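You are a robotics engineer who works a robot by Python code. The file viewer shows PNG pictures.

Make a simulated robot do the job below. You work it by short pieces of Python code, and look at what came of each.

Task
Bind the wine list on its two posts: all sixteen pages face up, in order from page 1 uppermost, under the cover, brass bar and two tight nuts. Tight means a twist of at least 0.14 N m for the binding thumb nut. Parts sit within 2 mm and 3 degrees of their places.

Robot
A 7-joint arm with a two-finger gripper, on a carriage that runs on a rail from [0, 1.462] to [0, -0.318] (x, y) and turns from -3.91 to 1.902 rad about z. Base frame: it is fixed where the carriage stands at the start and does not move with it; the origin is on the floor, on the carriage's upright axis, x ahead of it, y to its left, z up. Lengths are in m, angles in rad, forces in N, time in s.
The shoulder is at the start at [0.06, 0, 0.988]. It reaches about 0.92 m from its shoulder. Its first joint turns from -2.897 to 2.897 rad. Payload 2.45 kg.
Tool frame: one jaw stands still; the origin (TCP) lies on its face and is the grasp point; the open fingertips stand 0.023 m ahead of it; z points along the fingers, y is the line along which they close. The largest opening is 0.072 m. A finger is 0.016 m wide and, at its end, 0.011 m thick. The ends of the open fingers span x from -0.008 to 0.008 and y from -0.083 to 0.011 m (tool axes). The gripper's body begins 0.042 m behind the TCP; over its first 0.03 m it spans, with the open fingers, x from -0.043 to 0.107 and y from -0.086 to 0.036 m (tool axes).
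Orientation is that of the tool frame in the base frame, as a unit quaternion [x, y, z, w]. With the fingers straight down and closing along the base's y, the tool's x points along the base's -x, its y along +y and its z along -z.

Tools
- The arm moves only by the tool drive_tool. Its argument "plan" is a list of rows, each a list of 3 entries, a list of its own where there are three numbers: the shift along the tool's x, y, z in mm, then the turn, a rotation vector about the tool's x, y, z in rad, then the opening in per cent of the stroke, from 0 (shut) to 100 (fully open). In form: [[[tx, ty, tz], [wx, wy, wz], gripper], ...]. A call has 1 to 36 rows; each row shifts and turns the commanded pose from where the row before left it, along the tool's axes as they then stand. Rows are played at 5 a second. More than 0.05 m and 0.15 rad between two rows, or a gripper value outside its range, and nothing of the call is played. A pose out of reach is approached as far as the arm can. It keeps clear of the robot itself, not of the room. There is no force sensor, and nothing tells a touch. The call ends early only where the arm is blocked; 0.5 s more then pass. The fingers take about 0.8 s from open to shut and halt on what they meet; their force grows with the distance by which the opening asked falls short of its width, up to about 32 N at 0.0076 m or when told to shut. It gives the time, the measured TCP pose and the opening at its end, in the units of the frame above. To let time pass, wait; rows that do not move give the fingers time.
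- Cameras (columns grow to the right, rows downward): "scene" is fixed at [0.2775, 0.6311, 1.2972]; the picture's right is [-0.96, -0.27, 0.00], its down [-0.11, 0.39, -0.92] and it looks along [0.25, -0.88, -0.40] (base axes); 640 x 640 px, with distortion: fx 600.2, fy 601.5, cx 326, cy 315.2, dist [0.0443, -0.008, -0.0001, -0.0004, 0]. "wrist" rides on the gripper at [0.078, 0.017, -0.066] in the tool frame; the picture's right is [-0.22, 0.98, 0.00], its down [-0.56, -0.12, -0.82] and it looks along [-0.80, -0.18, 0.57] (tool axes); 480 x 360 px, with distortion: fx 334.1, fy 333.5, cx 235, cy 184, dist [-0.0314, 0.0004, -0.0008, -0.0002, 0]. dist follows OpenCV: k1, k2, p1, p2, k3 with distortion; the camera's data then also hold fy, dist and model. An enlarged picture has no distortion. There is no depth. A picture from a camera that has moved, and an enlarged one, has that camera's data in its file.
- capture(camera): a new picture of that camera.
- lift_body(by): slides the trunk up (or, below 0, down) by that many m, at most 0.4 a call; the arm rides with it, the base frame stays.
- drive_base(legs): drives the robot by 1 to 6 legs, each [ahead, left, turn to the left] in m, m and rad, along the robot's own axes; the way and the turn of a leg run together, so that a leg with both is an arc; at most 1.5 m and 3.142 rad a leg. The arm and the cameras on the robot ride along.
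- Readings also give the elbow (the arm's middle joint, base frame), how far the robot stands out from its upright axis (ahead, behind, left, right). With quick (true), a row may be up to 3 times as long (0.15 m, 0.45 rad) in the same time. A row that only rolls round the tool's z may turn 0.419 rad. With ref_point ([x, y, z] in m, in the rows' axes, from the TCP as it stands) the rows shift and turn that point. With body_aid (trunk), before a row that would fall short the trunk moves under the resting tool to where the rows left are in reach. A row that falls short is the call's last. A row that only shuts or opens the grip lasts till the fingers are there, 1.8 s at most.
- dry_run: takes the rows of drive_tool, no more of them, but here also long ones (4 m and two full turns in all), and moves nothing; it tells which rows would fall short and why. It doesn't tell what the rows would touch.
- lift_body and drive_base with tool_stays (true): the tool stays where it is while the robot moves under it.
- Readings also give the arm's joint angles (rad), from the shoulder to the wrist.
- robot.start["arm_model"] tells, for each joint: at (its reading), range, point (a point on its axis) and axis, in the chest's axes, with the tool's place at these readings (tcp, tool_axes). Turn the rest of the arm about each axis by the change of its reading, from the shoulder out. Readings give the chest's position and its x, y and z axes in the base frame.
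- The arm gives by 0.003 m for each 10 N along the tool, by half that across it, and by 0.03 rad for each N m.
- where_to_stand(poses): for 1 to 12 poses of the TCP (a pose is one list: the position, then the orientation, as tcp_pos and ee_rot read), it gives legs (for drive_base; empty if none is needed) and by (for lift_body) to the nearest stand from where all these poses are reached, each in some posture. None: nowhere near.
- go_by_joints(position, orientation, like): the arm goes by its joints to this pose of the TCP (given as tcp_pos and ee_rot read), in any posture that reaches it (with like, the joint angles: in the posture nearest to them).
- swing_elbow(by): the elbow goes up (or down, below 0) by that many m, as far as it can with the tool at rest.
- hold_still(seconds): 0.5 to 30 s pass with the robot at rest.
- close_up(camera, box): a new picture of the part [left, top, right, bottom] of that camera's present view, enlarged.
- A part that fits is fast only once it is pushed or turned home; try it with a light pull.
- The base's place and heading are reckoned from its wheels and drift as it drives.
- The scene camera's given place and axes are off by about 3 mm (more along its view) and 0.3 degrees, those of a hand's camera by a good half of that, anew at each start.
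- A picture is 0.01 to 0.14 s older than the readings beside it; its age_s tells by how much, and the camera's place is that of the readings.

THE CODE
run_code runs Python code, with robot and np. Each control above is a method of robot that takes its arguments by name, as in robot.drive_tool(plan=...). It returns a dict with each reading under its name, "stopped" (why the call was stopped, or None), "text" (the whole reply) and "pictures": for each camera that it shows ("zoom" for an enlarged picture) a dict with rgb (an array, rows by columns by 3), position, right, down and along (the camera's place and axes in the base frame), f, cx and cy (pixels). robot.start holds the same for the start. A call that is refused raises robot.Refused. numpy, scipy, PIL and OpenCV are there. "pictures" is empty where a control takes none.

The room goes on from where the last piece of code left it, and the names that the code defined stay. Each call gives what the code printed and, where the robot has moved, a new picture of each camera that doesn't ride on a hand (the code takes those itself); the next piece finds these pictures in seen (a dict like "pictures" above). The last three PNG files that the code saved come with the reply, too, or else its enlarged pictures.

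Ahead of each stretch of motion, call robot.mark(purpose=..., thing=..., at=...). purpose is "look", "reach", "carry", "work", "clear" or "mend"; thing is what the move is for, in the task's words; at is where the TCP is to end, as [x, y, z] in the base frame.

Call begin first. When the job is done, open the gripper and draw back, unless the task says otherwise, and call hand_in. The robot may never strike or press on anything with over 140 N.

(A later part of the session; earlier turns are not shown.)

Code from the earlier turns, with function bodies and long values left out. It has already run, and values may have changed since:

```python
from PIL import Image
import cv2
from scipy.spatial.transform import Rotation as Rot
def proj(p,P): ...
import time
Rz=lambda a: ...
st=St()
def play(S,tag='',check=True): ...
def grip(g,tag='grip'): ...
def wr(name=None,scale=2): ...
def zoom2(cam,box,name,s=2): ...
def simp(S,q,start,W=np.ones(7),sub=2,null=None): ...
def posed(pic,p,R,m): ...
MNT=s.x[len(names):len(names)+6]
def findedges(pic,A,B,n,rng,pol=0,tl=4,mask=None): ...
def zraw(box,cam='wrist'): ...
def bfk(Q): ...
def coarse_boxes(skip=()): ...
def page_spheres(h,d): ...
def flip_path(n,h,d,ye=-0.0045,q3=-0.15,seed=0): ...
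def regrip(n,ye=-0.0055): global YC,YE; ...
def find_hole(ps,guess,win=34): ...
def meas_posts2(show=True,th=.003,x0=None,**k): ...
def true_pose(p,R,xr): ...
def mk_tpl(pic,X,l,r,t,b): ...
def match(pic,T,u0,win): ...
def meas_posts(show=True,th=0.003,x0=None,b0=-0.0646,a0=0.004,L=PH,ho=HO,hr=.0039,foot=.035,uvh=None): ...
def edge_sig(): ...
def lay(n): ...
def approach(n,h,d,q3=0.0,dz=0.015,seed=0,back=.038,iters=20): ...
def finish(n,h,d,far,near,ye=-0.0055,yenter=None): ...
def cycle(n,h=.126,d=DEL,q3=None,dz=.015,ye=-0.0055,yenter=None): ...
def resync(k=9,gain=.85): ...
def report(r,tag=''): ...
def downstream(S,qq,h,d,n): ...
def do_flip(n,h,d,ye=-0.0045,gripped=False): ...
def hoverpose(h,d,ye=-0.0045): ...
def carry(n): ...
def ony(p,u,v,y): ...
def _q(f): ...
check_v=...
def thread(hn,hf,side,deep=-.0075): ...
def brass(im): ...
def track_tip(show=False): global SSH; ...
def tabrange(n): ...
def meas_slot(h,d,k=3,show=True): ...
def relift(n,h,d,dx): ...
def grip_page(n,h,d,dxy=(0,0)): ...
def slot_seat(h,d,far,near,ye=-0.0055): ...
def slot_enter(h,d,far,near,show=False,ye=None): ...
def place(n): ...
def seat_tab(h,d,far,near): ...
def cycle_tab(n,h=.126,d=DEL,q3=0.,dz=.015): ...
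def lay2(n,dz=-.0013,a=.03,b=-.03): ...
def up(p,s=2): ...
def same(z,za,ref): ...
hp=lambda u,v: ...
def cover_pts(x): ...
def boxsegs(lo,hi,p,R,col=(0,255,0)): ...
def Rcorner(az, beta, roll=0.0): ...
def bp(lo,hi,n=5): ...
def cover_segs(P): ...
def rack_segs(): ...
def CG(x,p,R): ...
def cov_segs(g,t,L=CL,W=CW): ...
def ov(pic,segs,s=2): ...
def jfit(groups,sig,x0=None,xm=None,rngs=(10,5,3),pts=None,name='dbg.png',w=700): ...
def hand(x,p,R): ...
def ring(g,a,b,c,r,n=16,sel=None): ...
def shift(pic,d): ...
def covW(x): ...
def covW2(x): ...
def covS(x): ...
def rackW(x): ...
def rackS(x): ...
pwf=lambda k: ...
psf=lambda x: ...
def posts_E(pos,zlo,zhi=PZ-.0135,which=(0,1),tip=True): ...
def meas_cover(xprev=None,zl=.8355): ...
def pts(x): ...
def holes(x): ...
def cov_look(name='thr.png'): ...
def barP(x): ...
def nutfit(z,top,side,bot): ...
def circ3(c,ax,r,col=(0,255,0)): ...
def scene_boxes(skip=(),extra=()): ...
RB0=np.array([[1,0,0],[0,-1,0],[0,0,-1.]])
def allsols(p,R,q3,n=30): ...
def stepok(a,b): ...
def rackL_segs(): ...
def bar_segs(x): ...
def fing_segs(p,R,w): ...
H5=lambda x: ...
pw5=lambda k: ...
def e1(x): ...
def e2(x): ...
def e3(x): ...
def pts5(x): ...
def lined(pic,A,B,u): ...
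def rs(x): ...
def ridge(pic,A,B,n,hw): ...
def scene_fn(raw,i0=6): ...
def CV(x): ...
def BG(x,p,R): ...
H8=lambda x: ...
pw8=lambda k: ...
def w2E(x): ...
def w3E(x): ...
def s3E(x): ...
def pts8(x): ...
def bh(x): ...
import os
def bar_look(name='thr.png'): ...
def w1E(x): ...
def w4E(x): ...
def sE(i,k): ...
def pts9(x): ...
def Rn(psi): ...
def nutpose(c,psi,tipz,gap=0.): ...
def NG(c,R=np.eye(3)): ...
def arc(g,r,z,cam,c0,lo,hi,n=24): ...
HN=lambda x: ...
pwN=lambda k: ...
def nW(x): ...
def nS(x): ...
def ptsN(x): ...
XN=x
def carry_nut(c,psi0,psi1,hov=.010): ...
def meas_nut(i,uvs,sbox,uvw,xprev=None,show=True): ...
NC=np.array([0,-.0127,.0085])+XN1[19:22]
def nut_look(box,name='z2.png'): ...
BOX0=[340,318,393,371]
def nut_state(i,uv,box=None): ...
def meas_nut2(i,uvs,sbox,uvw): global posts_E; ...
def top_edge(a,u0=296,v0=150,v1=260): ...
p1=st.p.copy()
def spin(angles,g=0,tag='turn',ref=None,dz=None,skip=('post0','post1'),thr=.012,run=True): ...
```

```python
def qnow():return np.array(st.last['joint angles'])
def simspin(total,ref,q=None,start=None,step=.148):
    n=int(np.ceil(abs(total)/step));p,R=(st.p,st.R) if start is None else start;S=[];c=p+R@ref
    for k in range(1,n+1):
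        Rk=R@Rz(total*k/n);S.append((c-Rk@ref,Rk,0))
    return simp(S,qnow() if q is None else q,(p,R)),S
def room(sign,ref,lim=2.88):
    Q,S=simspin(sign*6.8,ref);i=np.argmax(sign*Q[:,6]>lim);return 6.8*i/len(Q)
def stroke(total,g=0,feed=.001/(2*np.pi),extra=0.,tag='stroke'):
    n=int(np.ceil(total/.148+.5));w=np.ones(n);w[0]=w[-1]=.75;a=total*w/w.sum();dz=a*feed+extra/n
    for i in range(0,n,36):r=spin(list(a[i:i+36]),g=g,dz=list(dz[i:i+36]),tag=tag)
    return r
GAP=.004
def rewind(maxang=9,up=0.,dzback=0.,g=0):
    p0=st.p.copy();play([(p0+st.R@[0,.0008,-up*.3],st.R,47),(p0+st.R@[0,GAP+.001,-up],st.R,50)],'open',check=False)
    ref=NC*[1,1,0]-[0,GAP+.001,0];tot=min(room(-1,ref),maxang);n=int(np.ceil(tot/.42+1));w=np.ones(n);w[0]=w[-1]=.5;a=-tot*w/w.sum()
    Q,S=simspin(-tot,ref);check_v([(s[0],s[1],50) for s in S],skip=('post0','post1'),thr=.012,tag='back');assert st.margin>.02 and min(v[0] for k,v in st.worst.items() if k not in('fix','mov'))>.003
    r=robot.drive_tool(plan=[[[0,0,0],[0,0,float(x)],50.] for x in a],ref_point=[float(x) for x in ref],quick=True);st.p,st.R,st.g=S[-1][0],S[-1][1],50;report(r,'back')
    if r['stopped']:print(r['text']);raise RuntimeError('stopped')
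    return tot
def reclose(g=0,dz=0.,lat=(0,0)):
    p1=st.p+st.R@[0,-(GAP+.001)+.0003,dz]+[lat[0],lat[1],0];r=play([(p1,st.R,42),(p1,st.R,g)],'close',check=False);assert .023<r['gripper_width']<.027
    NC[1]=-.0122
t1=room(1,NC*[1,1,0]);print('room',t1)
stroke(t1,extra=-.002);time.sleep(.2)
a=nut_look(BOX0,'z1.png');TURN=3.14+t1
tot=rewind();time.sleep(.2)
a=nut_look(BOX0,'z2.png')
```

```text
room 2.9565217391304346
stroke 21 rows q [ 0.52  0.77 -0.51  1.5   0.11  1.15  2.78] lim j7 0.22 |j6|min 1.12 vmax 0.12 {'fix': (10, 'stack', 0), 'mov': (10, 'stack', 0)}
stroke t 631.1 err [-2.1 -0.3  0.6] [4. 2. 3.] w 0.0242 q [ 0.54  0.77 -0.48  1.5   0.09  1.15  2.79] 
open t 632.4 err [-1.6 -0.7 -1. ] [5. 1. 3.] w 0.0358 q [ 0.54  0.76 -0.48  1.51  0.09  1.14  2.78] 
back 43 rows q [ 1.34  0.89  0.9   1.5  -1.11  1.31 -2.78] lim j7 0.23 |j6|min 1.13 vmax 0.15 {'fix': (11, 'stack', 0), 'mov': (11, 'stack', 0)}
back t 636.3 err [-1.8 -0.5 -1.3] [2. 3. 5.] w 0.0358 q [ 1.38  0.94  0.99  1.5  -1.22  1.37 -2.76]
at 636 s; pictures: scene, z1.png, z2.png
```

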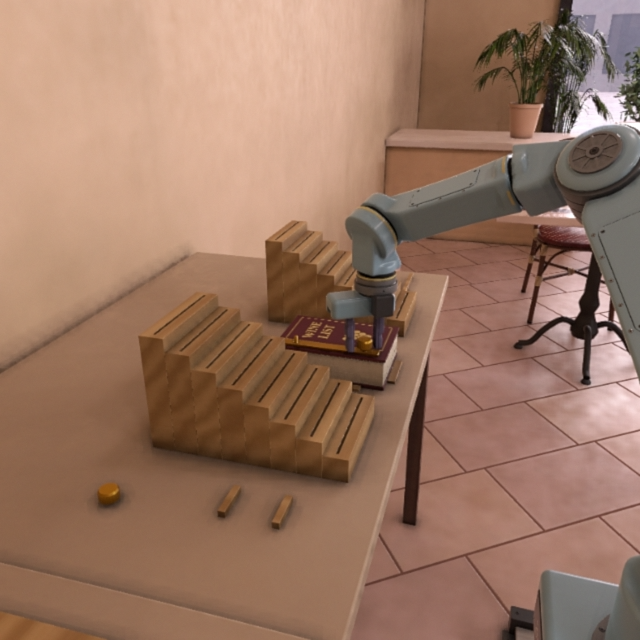

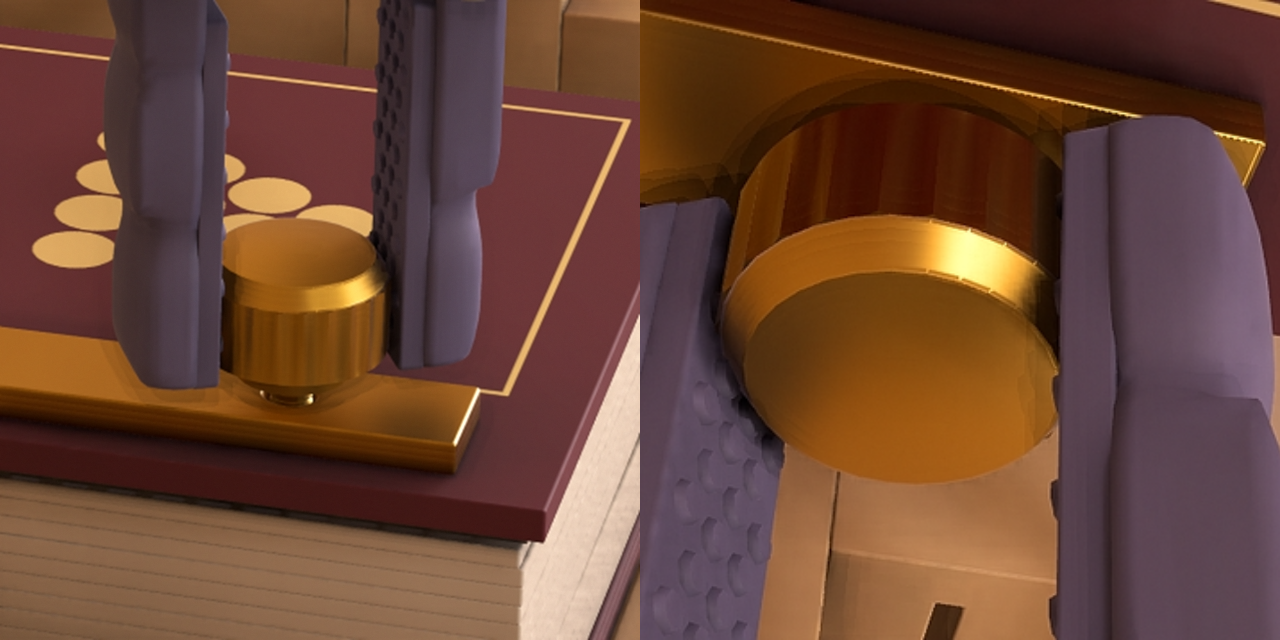

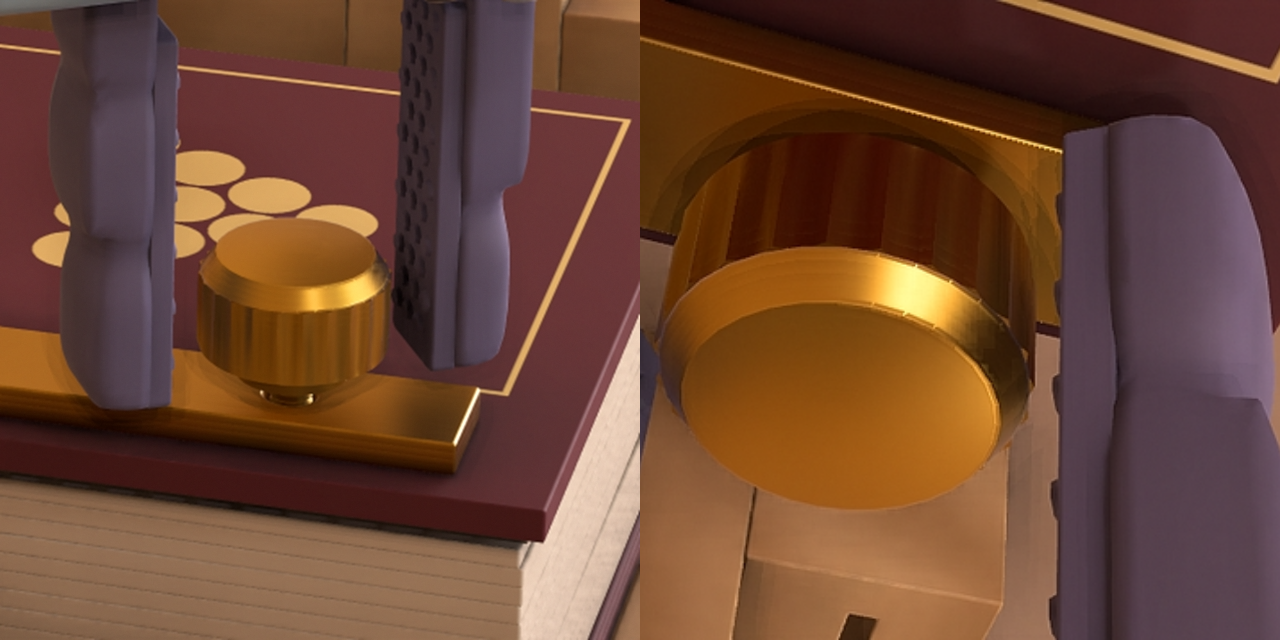

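```python
def nut_in_tool(guess,show=False):
    raw=zraw([100,50,300,200]);pic=posed(raw,np.zeros(3),RB0,MNT);cam=pic['position'];rt,rb,ch,kb=XN[9:13];c0=RB0@np.array(guess)
    def E(x):
        g=NG(c0+x);return arc(g,rt,0,cam,c0,2.2,3.2,n=36)+arc(g,rb,-ch,cam,c0,0,.8,n=36)+arc(g,rb,-kb,cam,c0,0,.8,n=36)+arc(g,rt,0,cam,c0,0,.8,n=36)
    best=None
    for dx in(0,-.002,.002):
      for dz in(0,.002,-.002):
        x,C,info=jfit([(raw,lambda x:pic,E,1,1)],[.003]*3,[dx,0,dz],None,rngs=(8,4,3),w=640,name='dbgn.png')
        sc=0
        for e in E(x):
            L=findedges(dict(pic,lin=raw['lin']),e[0],e[1],1,2.0,0,tl=1)
            if L and np.abs((L[0][1]-proj(pic,e[0])[0])@L[0][2])<.8:sc+=1
        if best is None or sc>best[0]:best=(sc,x,len(E(x)))
        if sc>=.85*len(E(x)):break
      else:continue
      break
    if show:jfit([(raw,lambda x:pic,E,1,1)],[.003]*3,best[1],None,rngs=(3,),w=640,name='dbgn.png')
    else:os.remove('dbgn.png')
    t=RB0.T@(c0+best[1]);print('nut in tool',(t*1000).round(2),'score',best[0],'/',best[2]);return t,best[0]/best[2]
t,sc=nut_in_tool([0,-.017,.0065],True)
```

```text
nut in tool [ -0.32 -16.54   7.08] score 33 / 40
at 636 s; pictures: dbgn.png
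```

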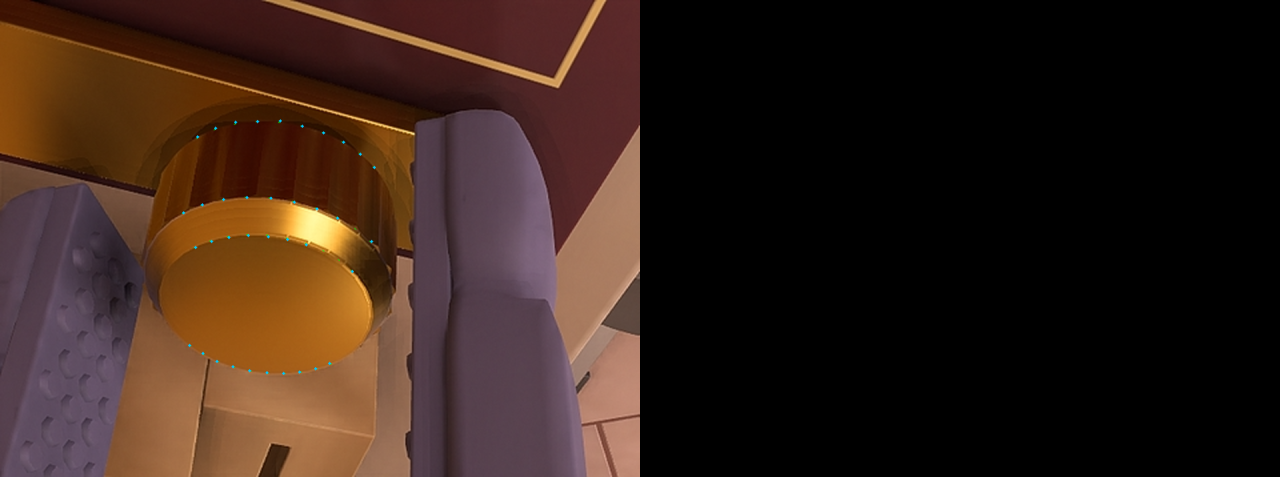

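```python
def regrip_nut(t,g=0,zt=.0085):
    p1=st.p+st.R@[t[0],t[1]+.0121,t[2]-zt];r=play([(p1+st.R@[0,.0008,0],st.R,44),(p1,st.R,g)],'close',check=False);assert .023<r['gripper_width']<.027
    NC[:]=[0,-.0121,zt]
a0=zraw(BOX0,'scene');TN=dict(img=a0['rgb'][268:328,250:340].copy(),off=np.array([45.,30.]));V0=298.;GAP0=.0036
def nut_gap(box=BOX0):
    a=zraw(box,'scene');u,s=match(a,TN,np.array([295,V0+10]),28);gap=GAP0-(u[1]-V0)/6.35/1000;print('nut u,v',u.round(1),'score %.2f gap mm %.2f'%(s,gap*1000));return gap
nut_gap()
for k in range(2):
    regrip_nut(t);t1=room(1,NC*[1,1,0]);stroke(t1);TURN+=t1
    rewind();time.sleep(.2);gap=nut_gap();t,sc=nut_in_tool([0,-.017,.008]);print('turns',TURN/6.283)
    if sc<.6:break
a=nut_look(BOX0,'z2.png')
```

```text
nut u,v [295. 298.] score 1.00 gap mm 3.60
close t 636.9 err [-0.5 -2.3 -1.9] [2. 3. 5.] w 0.0244 q [ 1.37  0.94  0.99  1.49 -1.22  1.38 -2.75] 
stroke 36 rows q [ 0.86  0.74  0.06  1.45 -0.36  1.12  2.02] lim j7 0.37 |j6|min 1.12 vmax 0.15 {'fix': (12, 'stack', 35), 'mov': (12, 'stack', 35)}
stroke t 644.5 err [-1.2 -2.3 -1.1] [ 0.  0. -1.] w 0.0238 q [ 0.87  0.74  0.08  1.45 -0.37  1.12  2.03] 
stroke 7 rows q [ 0.72  0.72 -0.17  1.5  -0.16  1.09  2.86] lim j7 0.14 |j6|min 1.09 vmax 0.12 {'fix': (12, 'stack', 6), 'mov': (12, 'stack', 6)}
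stroke t 646.4 err [-1.5 -0.7 -1.8] [ 1.  2. -3.] w 0.0238 q [ 0.72  0.73 -0.18  1.49 -0.14  1.1   2.85] 
open t 647.9 err [-1.6 -1.8 -0.5] [3. 1. 6.] w 0.0361 q [ 0.7   0.73 -0.22  1.5  -0.12  1.1   2.8 ] 
back 42 rows q [ 1.38  0.93  0.99  1.5  -1.21  1.36 -2.75] lim j7 0.26 |j6|min 1.10 vmax 0.15 {'fix': (12, 'stack', 0), 'mov': (12, 'stack', 0)}
back t 651.6 err [-2.2 -0.9 -0.2] [3. 5. 8.] w 0.0361 q [ 1.44  1.02  1.14  1.5  -1.38  1.48 -2.72] 
nut u,v [296.1 305.7] score 0.98 gap mm 2.39
nut in tool [  0.25 -17.32   8.96] score 35 / 40
turns 1.9584939346338286
close t 652.6 err [-1.2 -2.  -0.6] [ 3.  5. 10.] w 0.024 q [ 1.43  1.02  1.13  1.5  -1.38  1.48 -2.72] 
stroke 36 rows q [ 1.14  0.81  0.54  1.45 -0.78  1.19  2.28] lim j7 0.41 |j6|min 1.19 vmax 0.15 {'fix': (11, 'stack', 35), 'mov': (11, 'stack', 35)}
stroke t 660.2 err [-2.1 -1.6 -1.6] [2. 2. 6.] w 0.024 q [ 1.15  0.81  0.56  1.44 -0.79  1.2   2.28] 
stroke 4 rows q [ 1.1   0.77  0.45  1.47 -0.69  1.15  2.78] lim j7 0.22 |j6|min 1.15 vmax 0.14 {'fix': (10, 'stack', 3), 'mov': (10, 'stack', 3)}
stroke t 661.3 err [-1.  -1.6 -1.2] [2. 1. 6.] w 0.024 q [ 1.1   0.78  0.44  1.47 -0.68  1.15  2.77] 
open t 662.6 err [-2.2 -1.6  1.1] [2. 1. 6.] w 0.0389 q [ 1.12  0.78  0.47  1.46 -0.71  1.17  2.77] 
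back 40 rows q [ 1.44  1.03  1.15  1.49 -1.4   1.49 -2.86] lim j7 0.14 |j6|min 1.17 vmax 0.15 {'fix': (10, 'stack', 1), 'mov': (10, 'stack', 6)}
back t 666.4 err [-1.8 -3.7  1.8] [ 4.  5. 11.] w 0.0359 q [ 1.44  1.04  1.16  1.48 -1.41  1.51 -2.88] 
nut u,v [296.2 311.7] score 0.98 gap mm 1.45
nut in tool [ -1.44 -17.78  10.26] score 35 / 40
turns 2.8760838425288386
at 666 s; pictures: scene, z2.png
```

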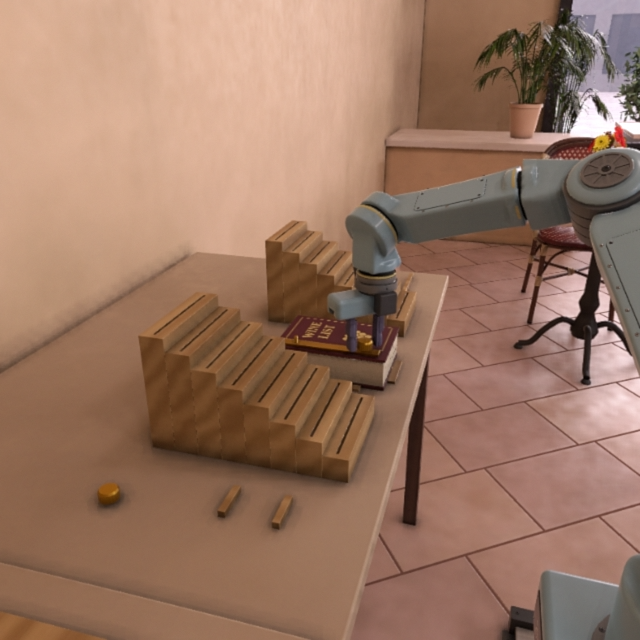

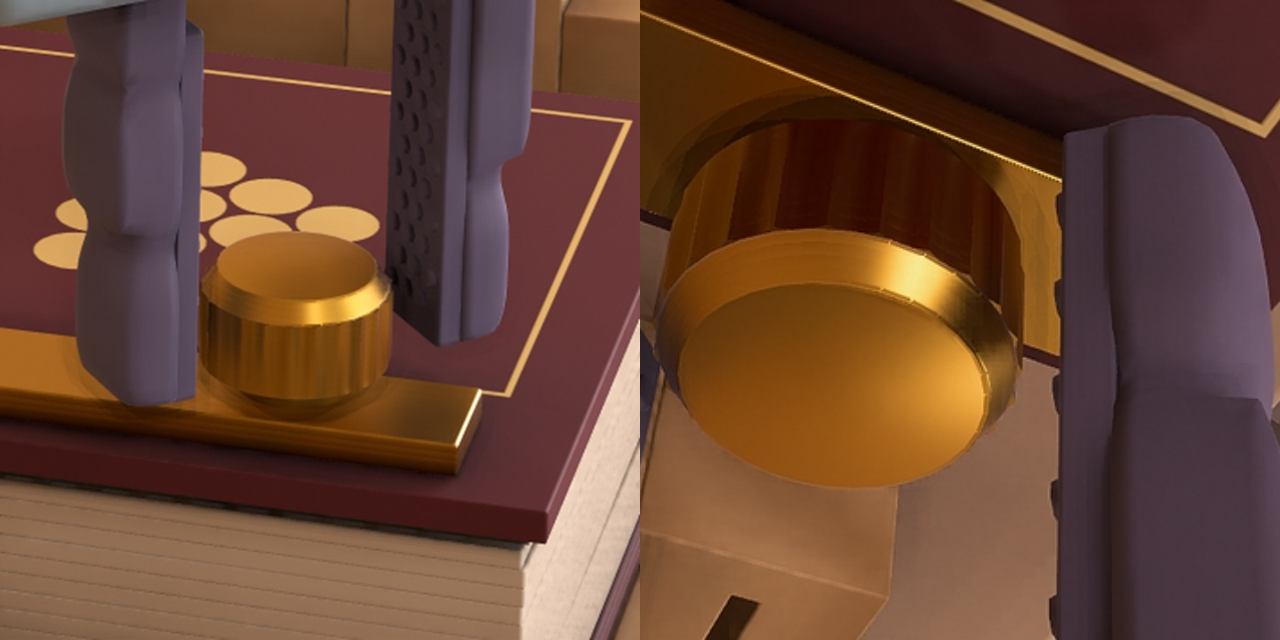

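```python
GM=27
def knurl():return zraw([150,70,240,137])['rgb']
regrip_nut(t,g=GM);time.sleep(.1);k0=knurl()
t1=room(1,NC*[1,1,0]);stroke(t1,g=GM);TURN+=t1;time.sleep(.2);k1=knurl()
gap=nut_gap();print(TURN/6.283)
a=zraw(BOX0,'scene')['rgb']
Image.fromarray(np.hstack([np.vstack([k0,k1]),cv2.resize(a,(716,716))])).save('z2.png')
```

```text
close t 667.1 err [-1.7 -3.1  1.1] [ 4.  3. 11.] w 0.0252 q [ 1.43  1.04  1.16  1.49 -1.41  1.5  -2.87] 
stroke 36 rows q [ 1.19  0.83  0.64  1.45 -0.88  1.22  2.19] lim j7 0.27 |j6|min 1.22 vmax 0.15 {'fix': (8, 'stack', 35), 'mov': (8, 'stack', 35)}
stroke t 674.7 err [-1.7 -3.2  1.6] [-2. -0. -0.] w 0.0252 q [ 1.21  0.85  0.68  1.44 -0.92  1.24  2.2 ] 
stroke 5 rows q [ 1.16  0.8   0.57  1.48 -0.8   1.17  2.85] lim j7 0.15 |j6|min 1.17 vmax 0.14 {'fix': (8, 'stack', 4), 'mov': (8, 'stack', 4)}
stroke t 676.2 err [-1.4 -2.9  1.8] [-4.  1. -0.] w 0.0252 q [ 1.16  0.8   0.55  1.48 -0.79  1.18  2.84] 
nut u,v [319.4 316.3] score 0.72 gap mm 0.71
3.8172016967801303
at 676 s; pictures: scene, z2.png
```

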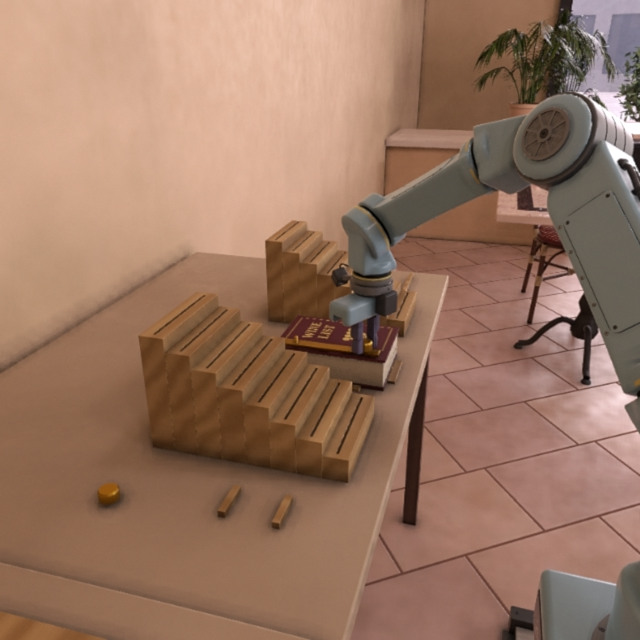

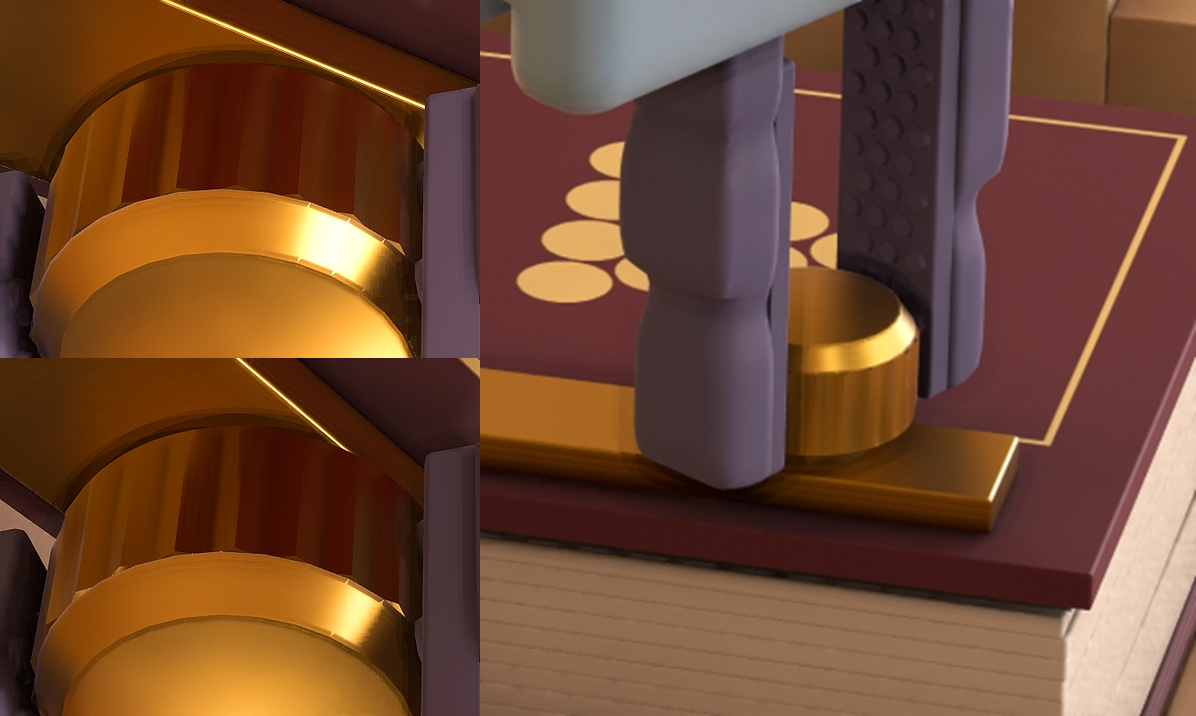

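```python
rewind(maxang=5.6);time.sleep(.2);gap=nut_gap();t,sc=nut_in_tool([0,-.017,.008])
a=nut_look(BOX0,'z2.png');zoom2('scene',[352,335,379,362],'z1.png',s=1)
```

```text
open t 677.5 err [-1.6 -1.5  1.9] [ 3.  3. -0.] w 0.0363 q [ 1.16  0.8   0.55  1.47 -0.79  1.19  2.82] 
back 38 rows q [ 1.45  1.03  1.16  1.53 -1.41  1.48 -2.52] lim j7 0.30 |j6|min 1.19 vmax 0.15 {'fix': (8, 'stack', 0), 'mov': (8, 'stack', 7)}
back t 681.0 err [-0.6 -2.2  2.3] [-2.  1.  6.] w 0.0362 q [ 1.45  1.03  1.17  1.52 -1.42  1.49 -2.53] 
nut u,v [296.1 319.1] score 0.98 gap mm 0.27
nut in tool [  0.47 -17.25   9.39] score 36 / 40
at 681 s; pictures: scene, z2.png, z1.png
```

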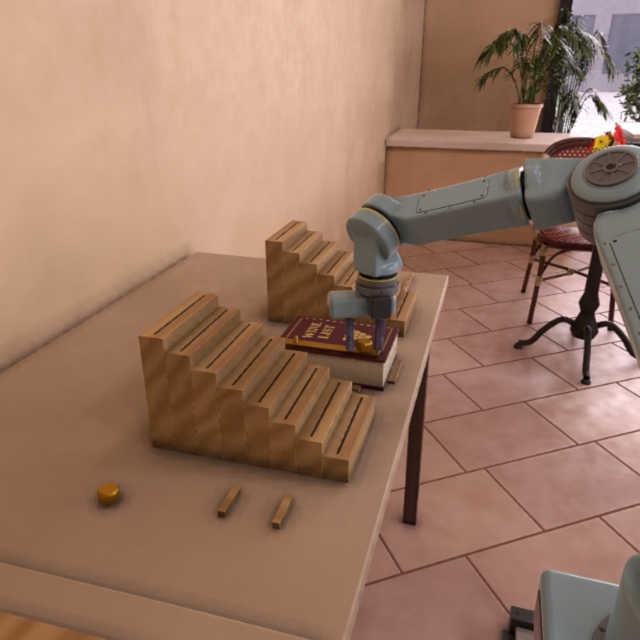

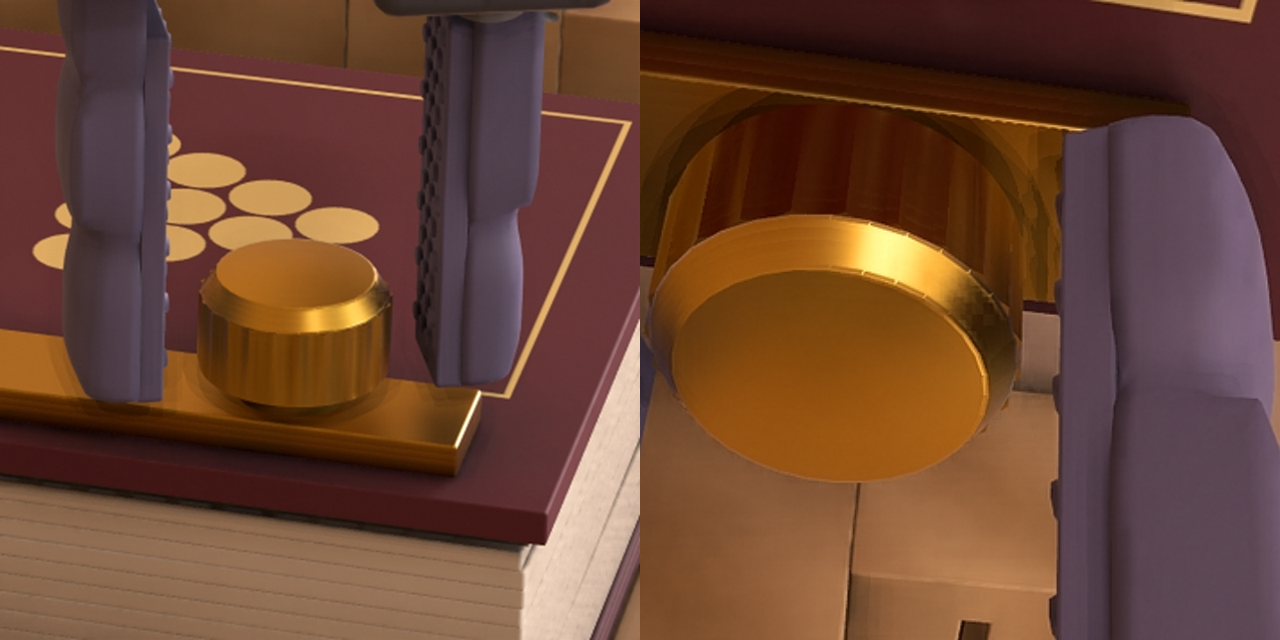

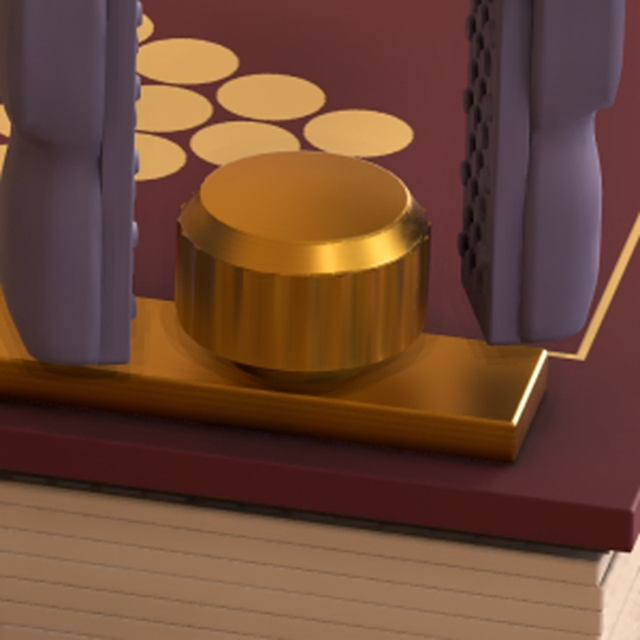

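```python
def yawerr():
    r=st.last;return Rot.from_matrix(Rot.from_quat(r['ee_rot']).as_matrix()@st.R.T).as_rotvec()[2]*1000
regrip_nut(t,g=GM);time.sleep(.1);KN=[knurl()]
stroke(3.1,g=GM);TURN+=3.1;time.sleep(.2);KN.append(knurl())
def showK(name='z2.png'):
    K=[cv2.resize(k[130:290],(960,320),interpolation=cv2.INTER_CUBIC) for k in KN[-4:]];Image.fromarray(np.vstack(K)).save(name)
showK();print(TURN/6.283)
```

```text
close t 682.2 err [-1.3 -1.9  2.8] [1. 2. 5.] w 0.025 q [ 1.44  1.04  1.18  1.51 -1.43  1.51 -2.54] 
stroke 22 rows q [ 1.33  0.96  0.99  1.48 -1.23  1.38  0.56] lim j7 0.60 |j6|min 1.38 vmax 0.15 {'fix': (6, 'stack', 21), 'mov': (6, 'stack', 21)}
stroke t 687.1 err [-2.2 -0.6  2. ] [ 1. -3.  8.] w 0.025 q [ 1.32  0.96  0.99  1.48 -1.22  1.38  0.55] 
4.310596571839816
at 687 s; pictures: scene, z2.png
```

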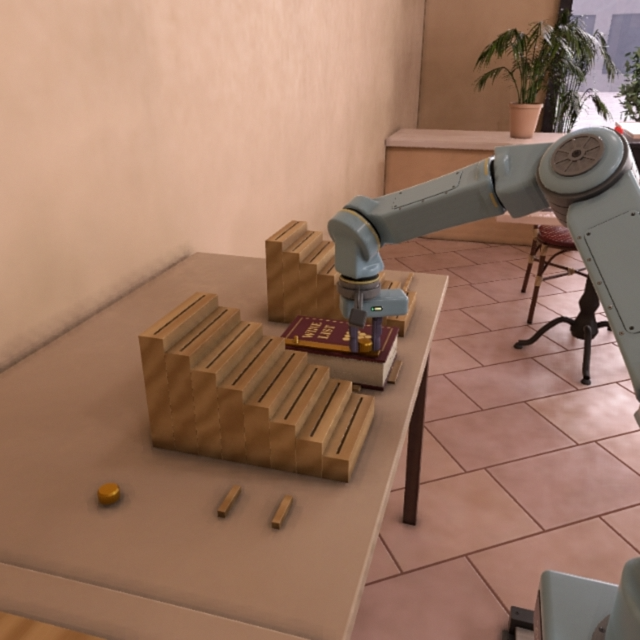

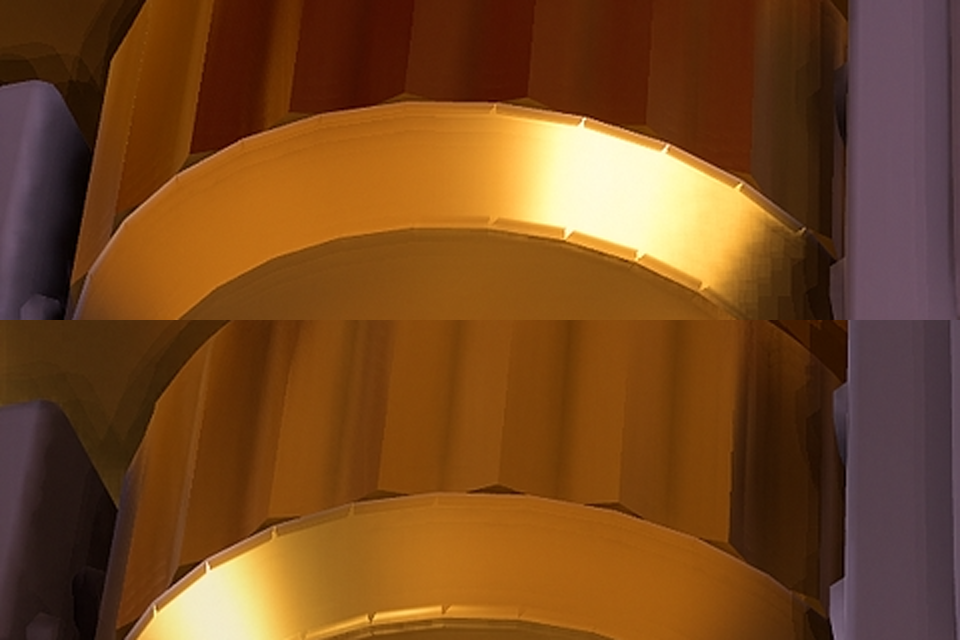

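```python
t,sc=nut_in_tool([-.001,-.0125,.007],True);gap=nut_gap()
a=nut_look(BOX0,'z2.png')
```

```text
nut in tool [ -1.33 -12.09   7.56] score 36 / 38
nut u,v [295.8 320.6] score 0.96 gap mm 0.04
at 687 s; pictures: dbgn.png, z2.png
```

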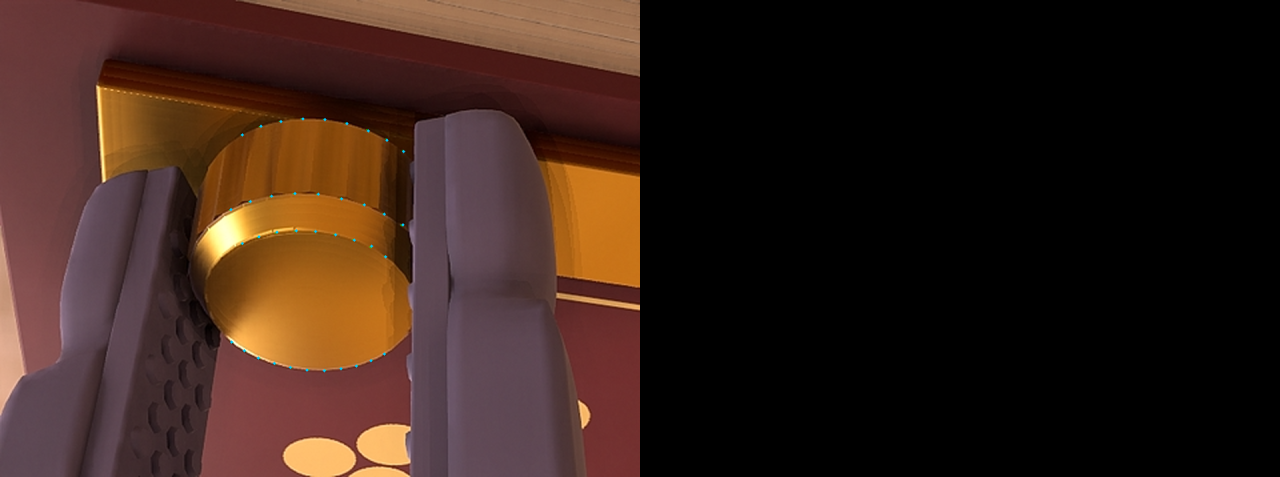

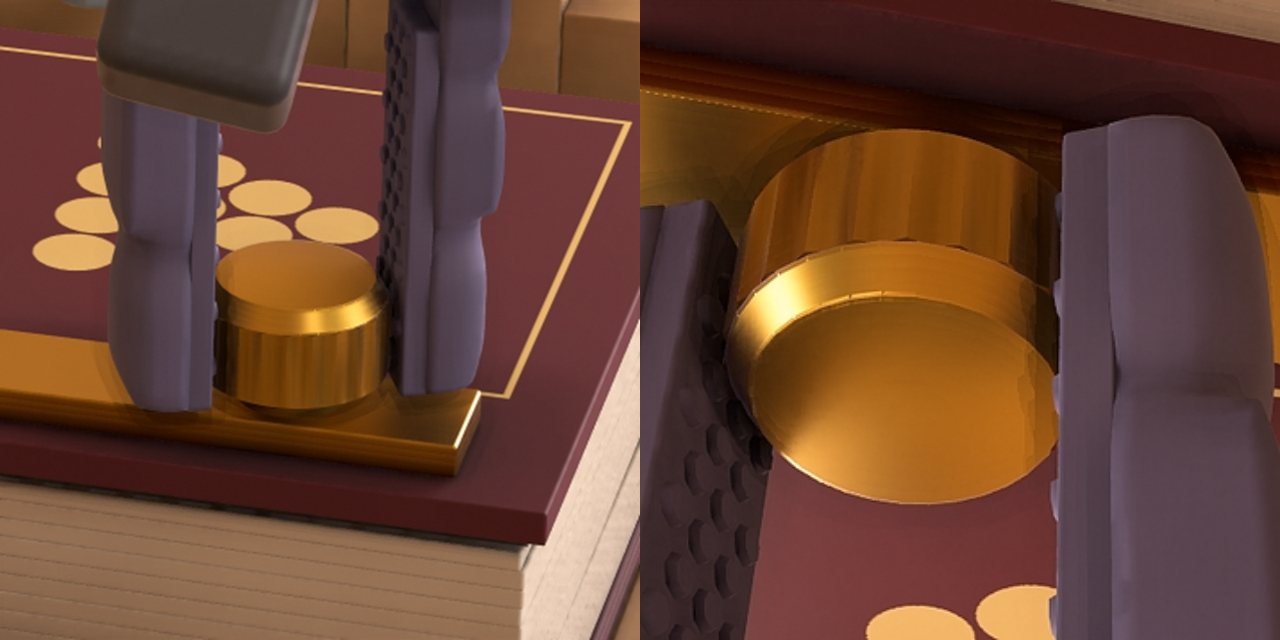

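```python
KN=[knurl()];NC[:]=[t[0]*.5,-.0121,.0076]
r=spin([0,.12,.13,.10],g=0,tag='snug');time.sleep(.25);KN.append(knurl());TURN+=.35
def bgpics():return [zraw([300,60,480,195]),zraw([0,140,180,275]),zraw([280,200,480,350])]
B0=bgpics();w0=wr();g0=nut_gap()
r=grip(47,'open');time.sleep(.3);B1=bgpics();w1_=wr('w.png');KN.append(knurl());showK()
def rot_between(a,b,mask):
    ga,gb=[cv2.cvtColor(z['rgb'],cv2.COLOR_RGB2GRAY) for z in(a,b)]
    P=cv2.goodFeaturesToTrack(ga,200,.01,6,mask=mask);Q,s,e=cv2.calcOpticalFlowPyrLK(ga,gb,P,None,winSize=(21,21));ok=s.ravel()==1
    return P[ok,0],Q[ok,0]
m=np.ones((360,480),np.uint8);m[255:]=0;m[70:,60:300]=0
P,Q=rot_between(w0,w1_,m);print(len(P));
for a_,b_ in zip(P[:25],Q[:25]):print(a_.round(0),(b_-a_).round(2),end='; ')
```

```text
snug 4 rows q [ 1.31  0.95  0.95  1.46 -1.19  1.36  0.89] lim j4 1.09 |j6|min 1.36 vmax 0.12 {'fix': (6, 'stack', 0), 'mov': (6, 'stack', 0)}
snug t 688.3 err [-1.6 -1.5  0.5] [ 4.  2. 12.] w 0.0243 q [ 1.3   0.94  0.93  1.45 -1.17  1.36  0.86] 
nut u,v [294.5 320.7] score 0.95 gap mm 0.02
open t 689.2 err [-1.3 -1.5  0.5] [ 4.  4. -2.] w 0.0339 q [ 1.3   0.94  0.93  1.45 -1.17  1.36  0.87] 
126
[396. 197.] [ 1.8  -1.38]; [409. 177.] [ 1.51 -1.44]; [381. 166.] [ 1.09 -1.36]; [418. 154.] [ 1.17 -1.79]; [442. 158.] [ 1.55 -2.01]; [450. 144.] [ 1.32 -2.06]; [369. 200.] [ 1.64 -1.12]; [389. 147.] [ 0.85 -1.46]; [437. 169.] [ 1.76 -1.79]; [402. 185.] [ 1.65 -1.4 ]; [430. 181.] [ 1.78 -1.65]; [426. 144.] [ 1.16 -1.81]; [414. 168.] [ 1.42 -1.46]; [ 27. 254.] [-13.25  10.02]; [415. 210.] [ 2.29 -1.51]; [473. 163.] [ 2.06 -2.18]; [ 30. 224.] [4.4  1.58]; [376. 179.] [ 1.36 -1.25]; [393. 205.] [ 1.86 -1.25]; [464. 175.] [ 2.1  -2.03]; [427. 205.] [ 2.31 -1.57]; [366. 207.] [ 1.66 -1.07]; [441. 204.] [ 2.36 -1.64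]; [449. 196.] [ 2.32 -1.72]; [391. 166.] [ 1.02 -1.36];
at 689 s; pictures: scene, w.png, z2.png
```

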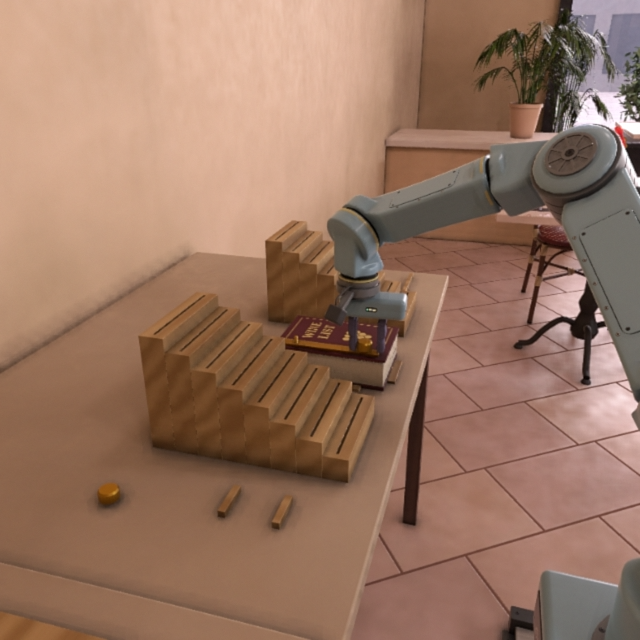

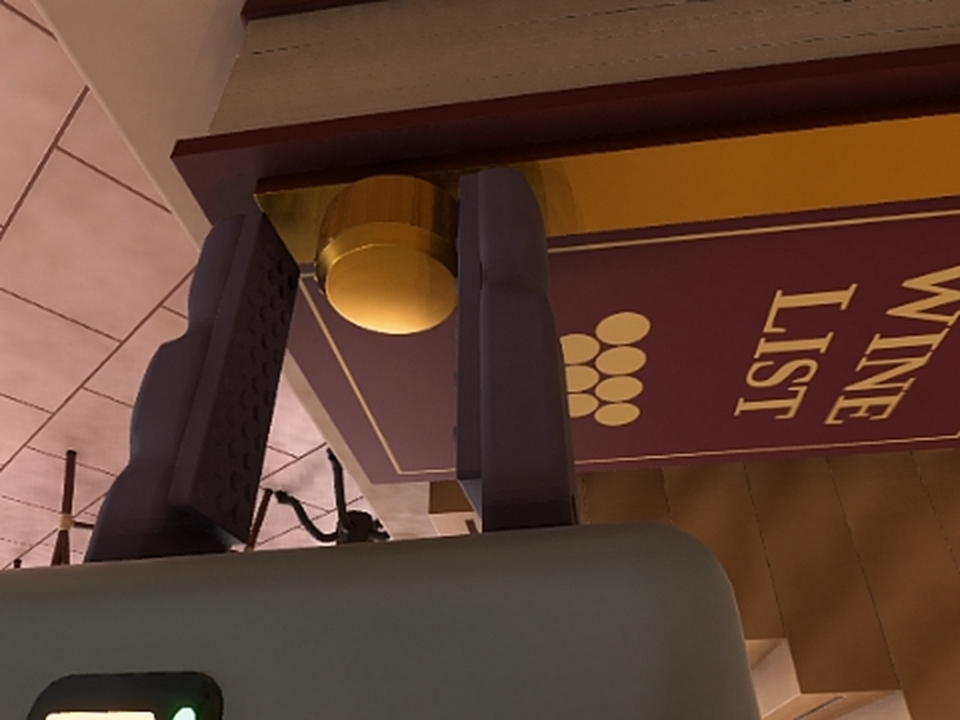

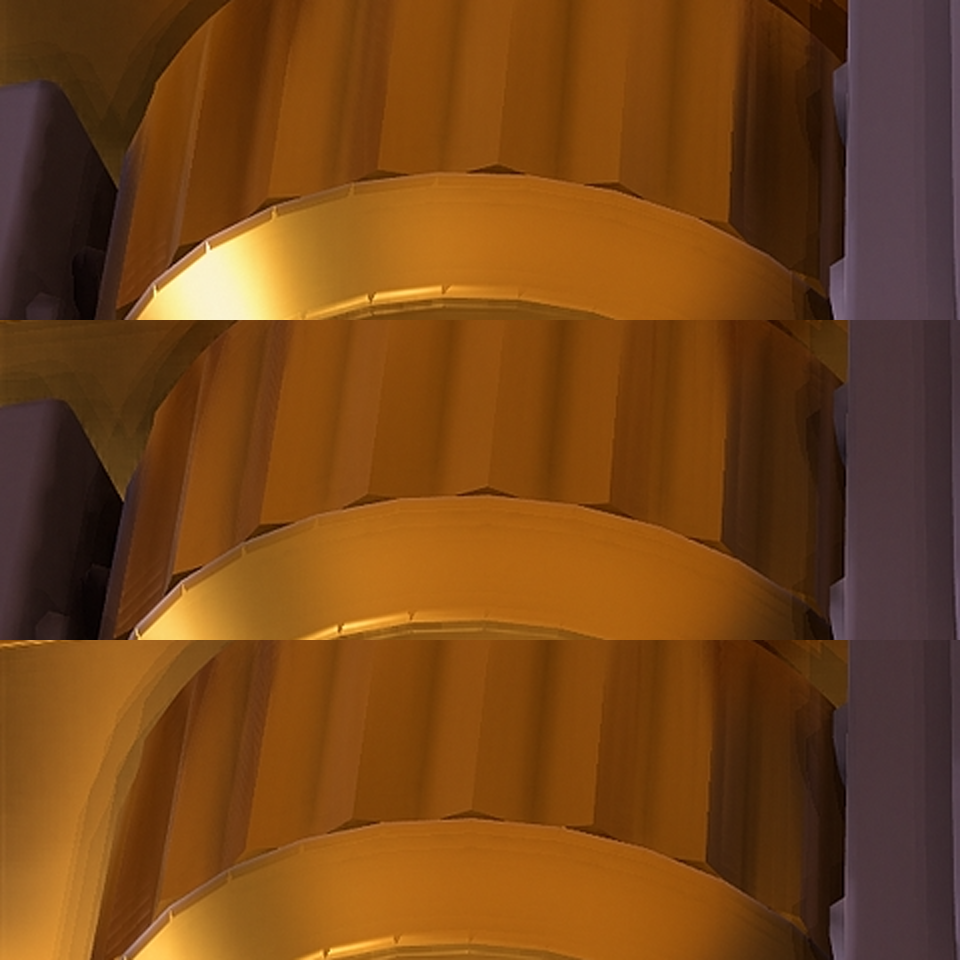

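```python
import inspect
a=robot.capture(camera='scene')['pictures']['scene'];Image.fromarray(a['rgb']).resize((1280,1280),Image.LANCZOS).save('s.png')
b=robot.capture(camera='wrist')['pictures']['wrist'];Image.fromarray(b['rgb']).resize((960,720),Image.LANCZOS).save('w.png')
nm,lo,hi=scene_boxes()
for k,l,h in zip(nm,lo,hi):print(k,l.round(4),h.round(4))
print(st.last)
```

```text
table [ 0.374 -0.844  0.74 ] [1.09   0.6    0.7805]
wall [ 1.09 -2.    0.  ] [1.3 2.  3. ]
rackR0 [ 0.4224 -0.6128  0.7805] [ 0.4584 -0.4473  0.8154]
rackR1 [ 0.4584 -0.6128  0.7805] [ 0.4944 -0.4473  0.8354]
rackR2 [ 0.4944 -0.6128  0.7805] [ 0.5304 -0.4473  0.8554]
rackR3 [ 0.5304 -0.6128  0.7805] [ 0.5664 -0.4473  0.8754]
rackR4 [ 0.5664 -0.6128  0.7805] [ 0.6024 -0.4473  0.8954]
rackR5 [ 0.6024 -0.6128  0.7805] [ 0.6384 -0.4473  0.9154]
rackR6 [ 0.6384 -0.6128  0.7805] [ 0.6744 -0.4473  0.9354]
rackR7 [ 0.6744 -0.6128  0.7805] [ 0.7104 -0.4473  0.9554]
rackL0 [ 0.4224 -0.152   0.7805] [0.4584 0.0152 0.8154]
rackL1 [ 0.4584 -0.152   0.7805] [0.4944 0.0152 0.8354]
rackL2 [ 0.4944 -0.152   0.7805] [0.5304 0.0152 0.8554]
rackL3 [ 0.5304 -0.152   0.7805] [0.5664 0.0152 0.8754]
rackL4 [ 0.5664 -0.152   0.7805] [0.6024 0.0152 0.8954]
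rackL5 [ 0.6024 -0.152   0.7805] [0.6384 0.0152 0.9154]
rackL6 [ 0.6384 -0.152   0.7805] [0.6744 0.0152 0.9354]
rackL7 [ 0.6744 -0.152   0.7805] [0.7104 0.0152 0.9554]
board [ 0.4227 -0.3655  0.7805] [ 0.6178 -0.2302  0.7864]
jig [ 0.408  -0.34    0.7805] [ 0.423  -0.255   0.7854]
stack [ 0.42   -0.367   0.7805] [ 0.618  -0.229   0.8394]
post0 [ 0.4575 -0.2471  0.7805] [ 0.4635 -0.2411  0.8555]
post1 [ 0.5775 -0.2471  0.7805] [ 0.5835 -0.2411  0.8555]
nutA [0.42   0.107  0.7805] [0.448 0.136 0.798]
nutB [0.691  0.111  0.7805] [0.719 0.14  0.798]
s3 [0.547  0.055  0.7805] [0.563 0.112 0.79 ]
s4 [0.477  0.055  0.7805] [0.493 0.112 0.79 ]
strip1 [ 0.452  -0.812   0.7805] [ 0.467 -0.655  0.793]
strip2 [ 0.556  -0.812   0.7805] [ 0.58  -0.655  0.793]
tab1 [ 0.6016 -0.379   0.7805] [ 0.6175 -0.36    0.8344]
tab2 [ 0.5898 -0.379   0.7805] [ 0.6056 -0.36    0.8314]
tab3 [ 0.5779 -0.379   0.7805] [ 0.5938 -0.36    0.8284]
tab4 [ 0.566  -0.379   0.7805] [ 0.5819 -0.36    0.8254]
tab5 [ 0.5541 -0.379   0.7805] [ 0.57   -0.36    0.8224]
tab6 [ 0.5422 -0.379   0.7805] [ 0.5581 -0.36    0.8194]
tab7 [ 0.5304 -0.379   0.7805] [ 0.5462 -0.36    0.8164]
tab8 [ 0.5185 -0.379   0.7805] [ 0.5344 -0.36    0.8134]
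tab9 [ 0.5066 -0.379   0.7805] [ 0.5225 -0.36    0.8104]
tab10 [ 0.4948 -0.379   0.7805] [ 0.5106 -0.36    0.8074]
tab11 [ 0.4829 -0.379   0.7805] [ 0.4988 -0.36    0.8044]
tab12 [ 0.471  -0.379   0.7805] [ 0.4869 -0.36    0.8014]
tab13 [ 0.4591 -0.379   0.7805] [ 0.475  -0.36    0.7984]
tab14 [ 0.4472 -0.379   0.7805] [ 0.4631 -0.36    0.7954]
tab15 [ 0.4354 -0.379   0.7805] [ 0.4512 -0.36    0.7924]
tab16 [ 0.4235 -0.379   0.7805] [ 0.4394 -0.36    0.7894]
{'stopped': None, 'text': "time_s: 689.2\ntcp_pos: [0.4715, -0.2409, 0.8693]\nee_rot: [0.681, 0.732, 0.0, -0.003]\ngripper_width: 0.0339\njoint angles: [1.297, 0.937, 0.929, 1.454, -1.168, 1.36, 0.871]\nelbow: [0.18, -0.1419, 1.1601]\njoints allow a turn about the tool's z of: [4.363, -3.84]\ntrunk travel left (down, up): [-0.422, 0.168]\nrobot x, y, heading: [-0.0021, 0.1791, 0.002]\nstands out: [0.537, 0.228, 1.494, 0.706]\nchest position: [0.0008, 0.1787, 0.9388]\nchest axes: [[1.0, -0.0032, -0.0002], [0.0032, 1.0, -0.0001], [0.0002, 0.0001, 1.0]]", 'time_s': 689.2, 'tcp_pos': [0.4715, -0.2409, 0.8693], 'ee_rot': [0.681, 0.732, 0.0, -0.003], 'gripper_width': 0.0339, 'joint angles': [1.297, 0.937, 0.929, 1.454, -1.168, 1.36, 0.871], 'elbow': [0.18, -0.1419, 1.1601], "joints allow a turn about the tool's z of": [4.363, -3.84], 'trunk travel left (down, up)': [-0.422, 0.168], 'robot x, y, heading': [-0.0021, 0.1791, 0.002], 'stands out': [0.537, 0.228, 1.494, 0.706], 'chest position': [0.0008, 0.1787, 0.9388], 'chest axes': [[1.0, -0.0032, -0.0002], [0.0032, 1.0, -0.0001], [0.0002, 0.0001, 1.0]], 'pictures': {}}
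at 689 s; pictures: s.png, w.png
```

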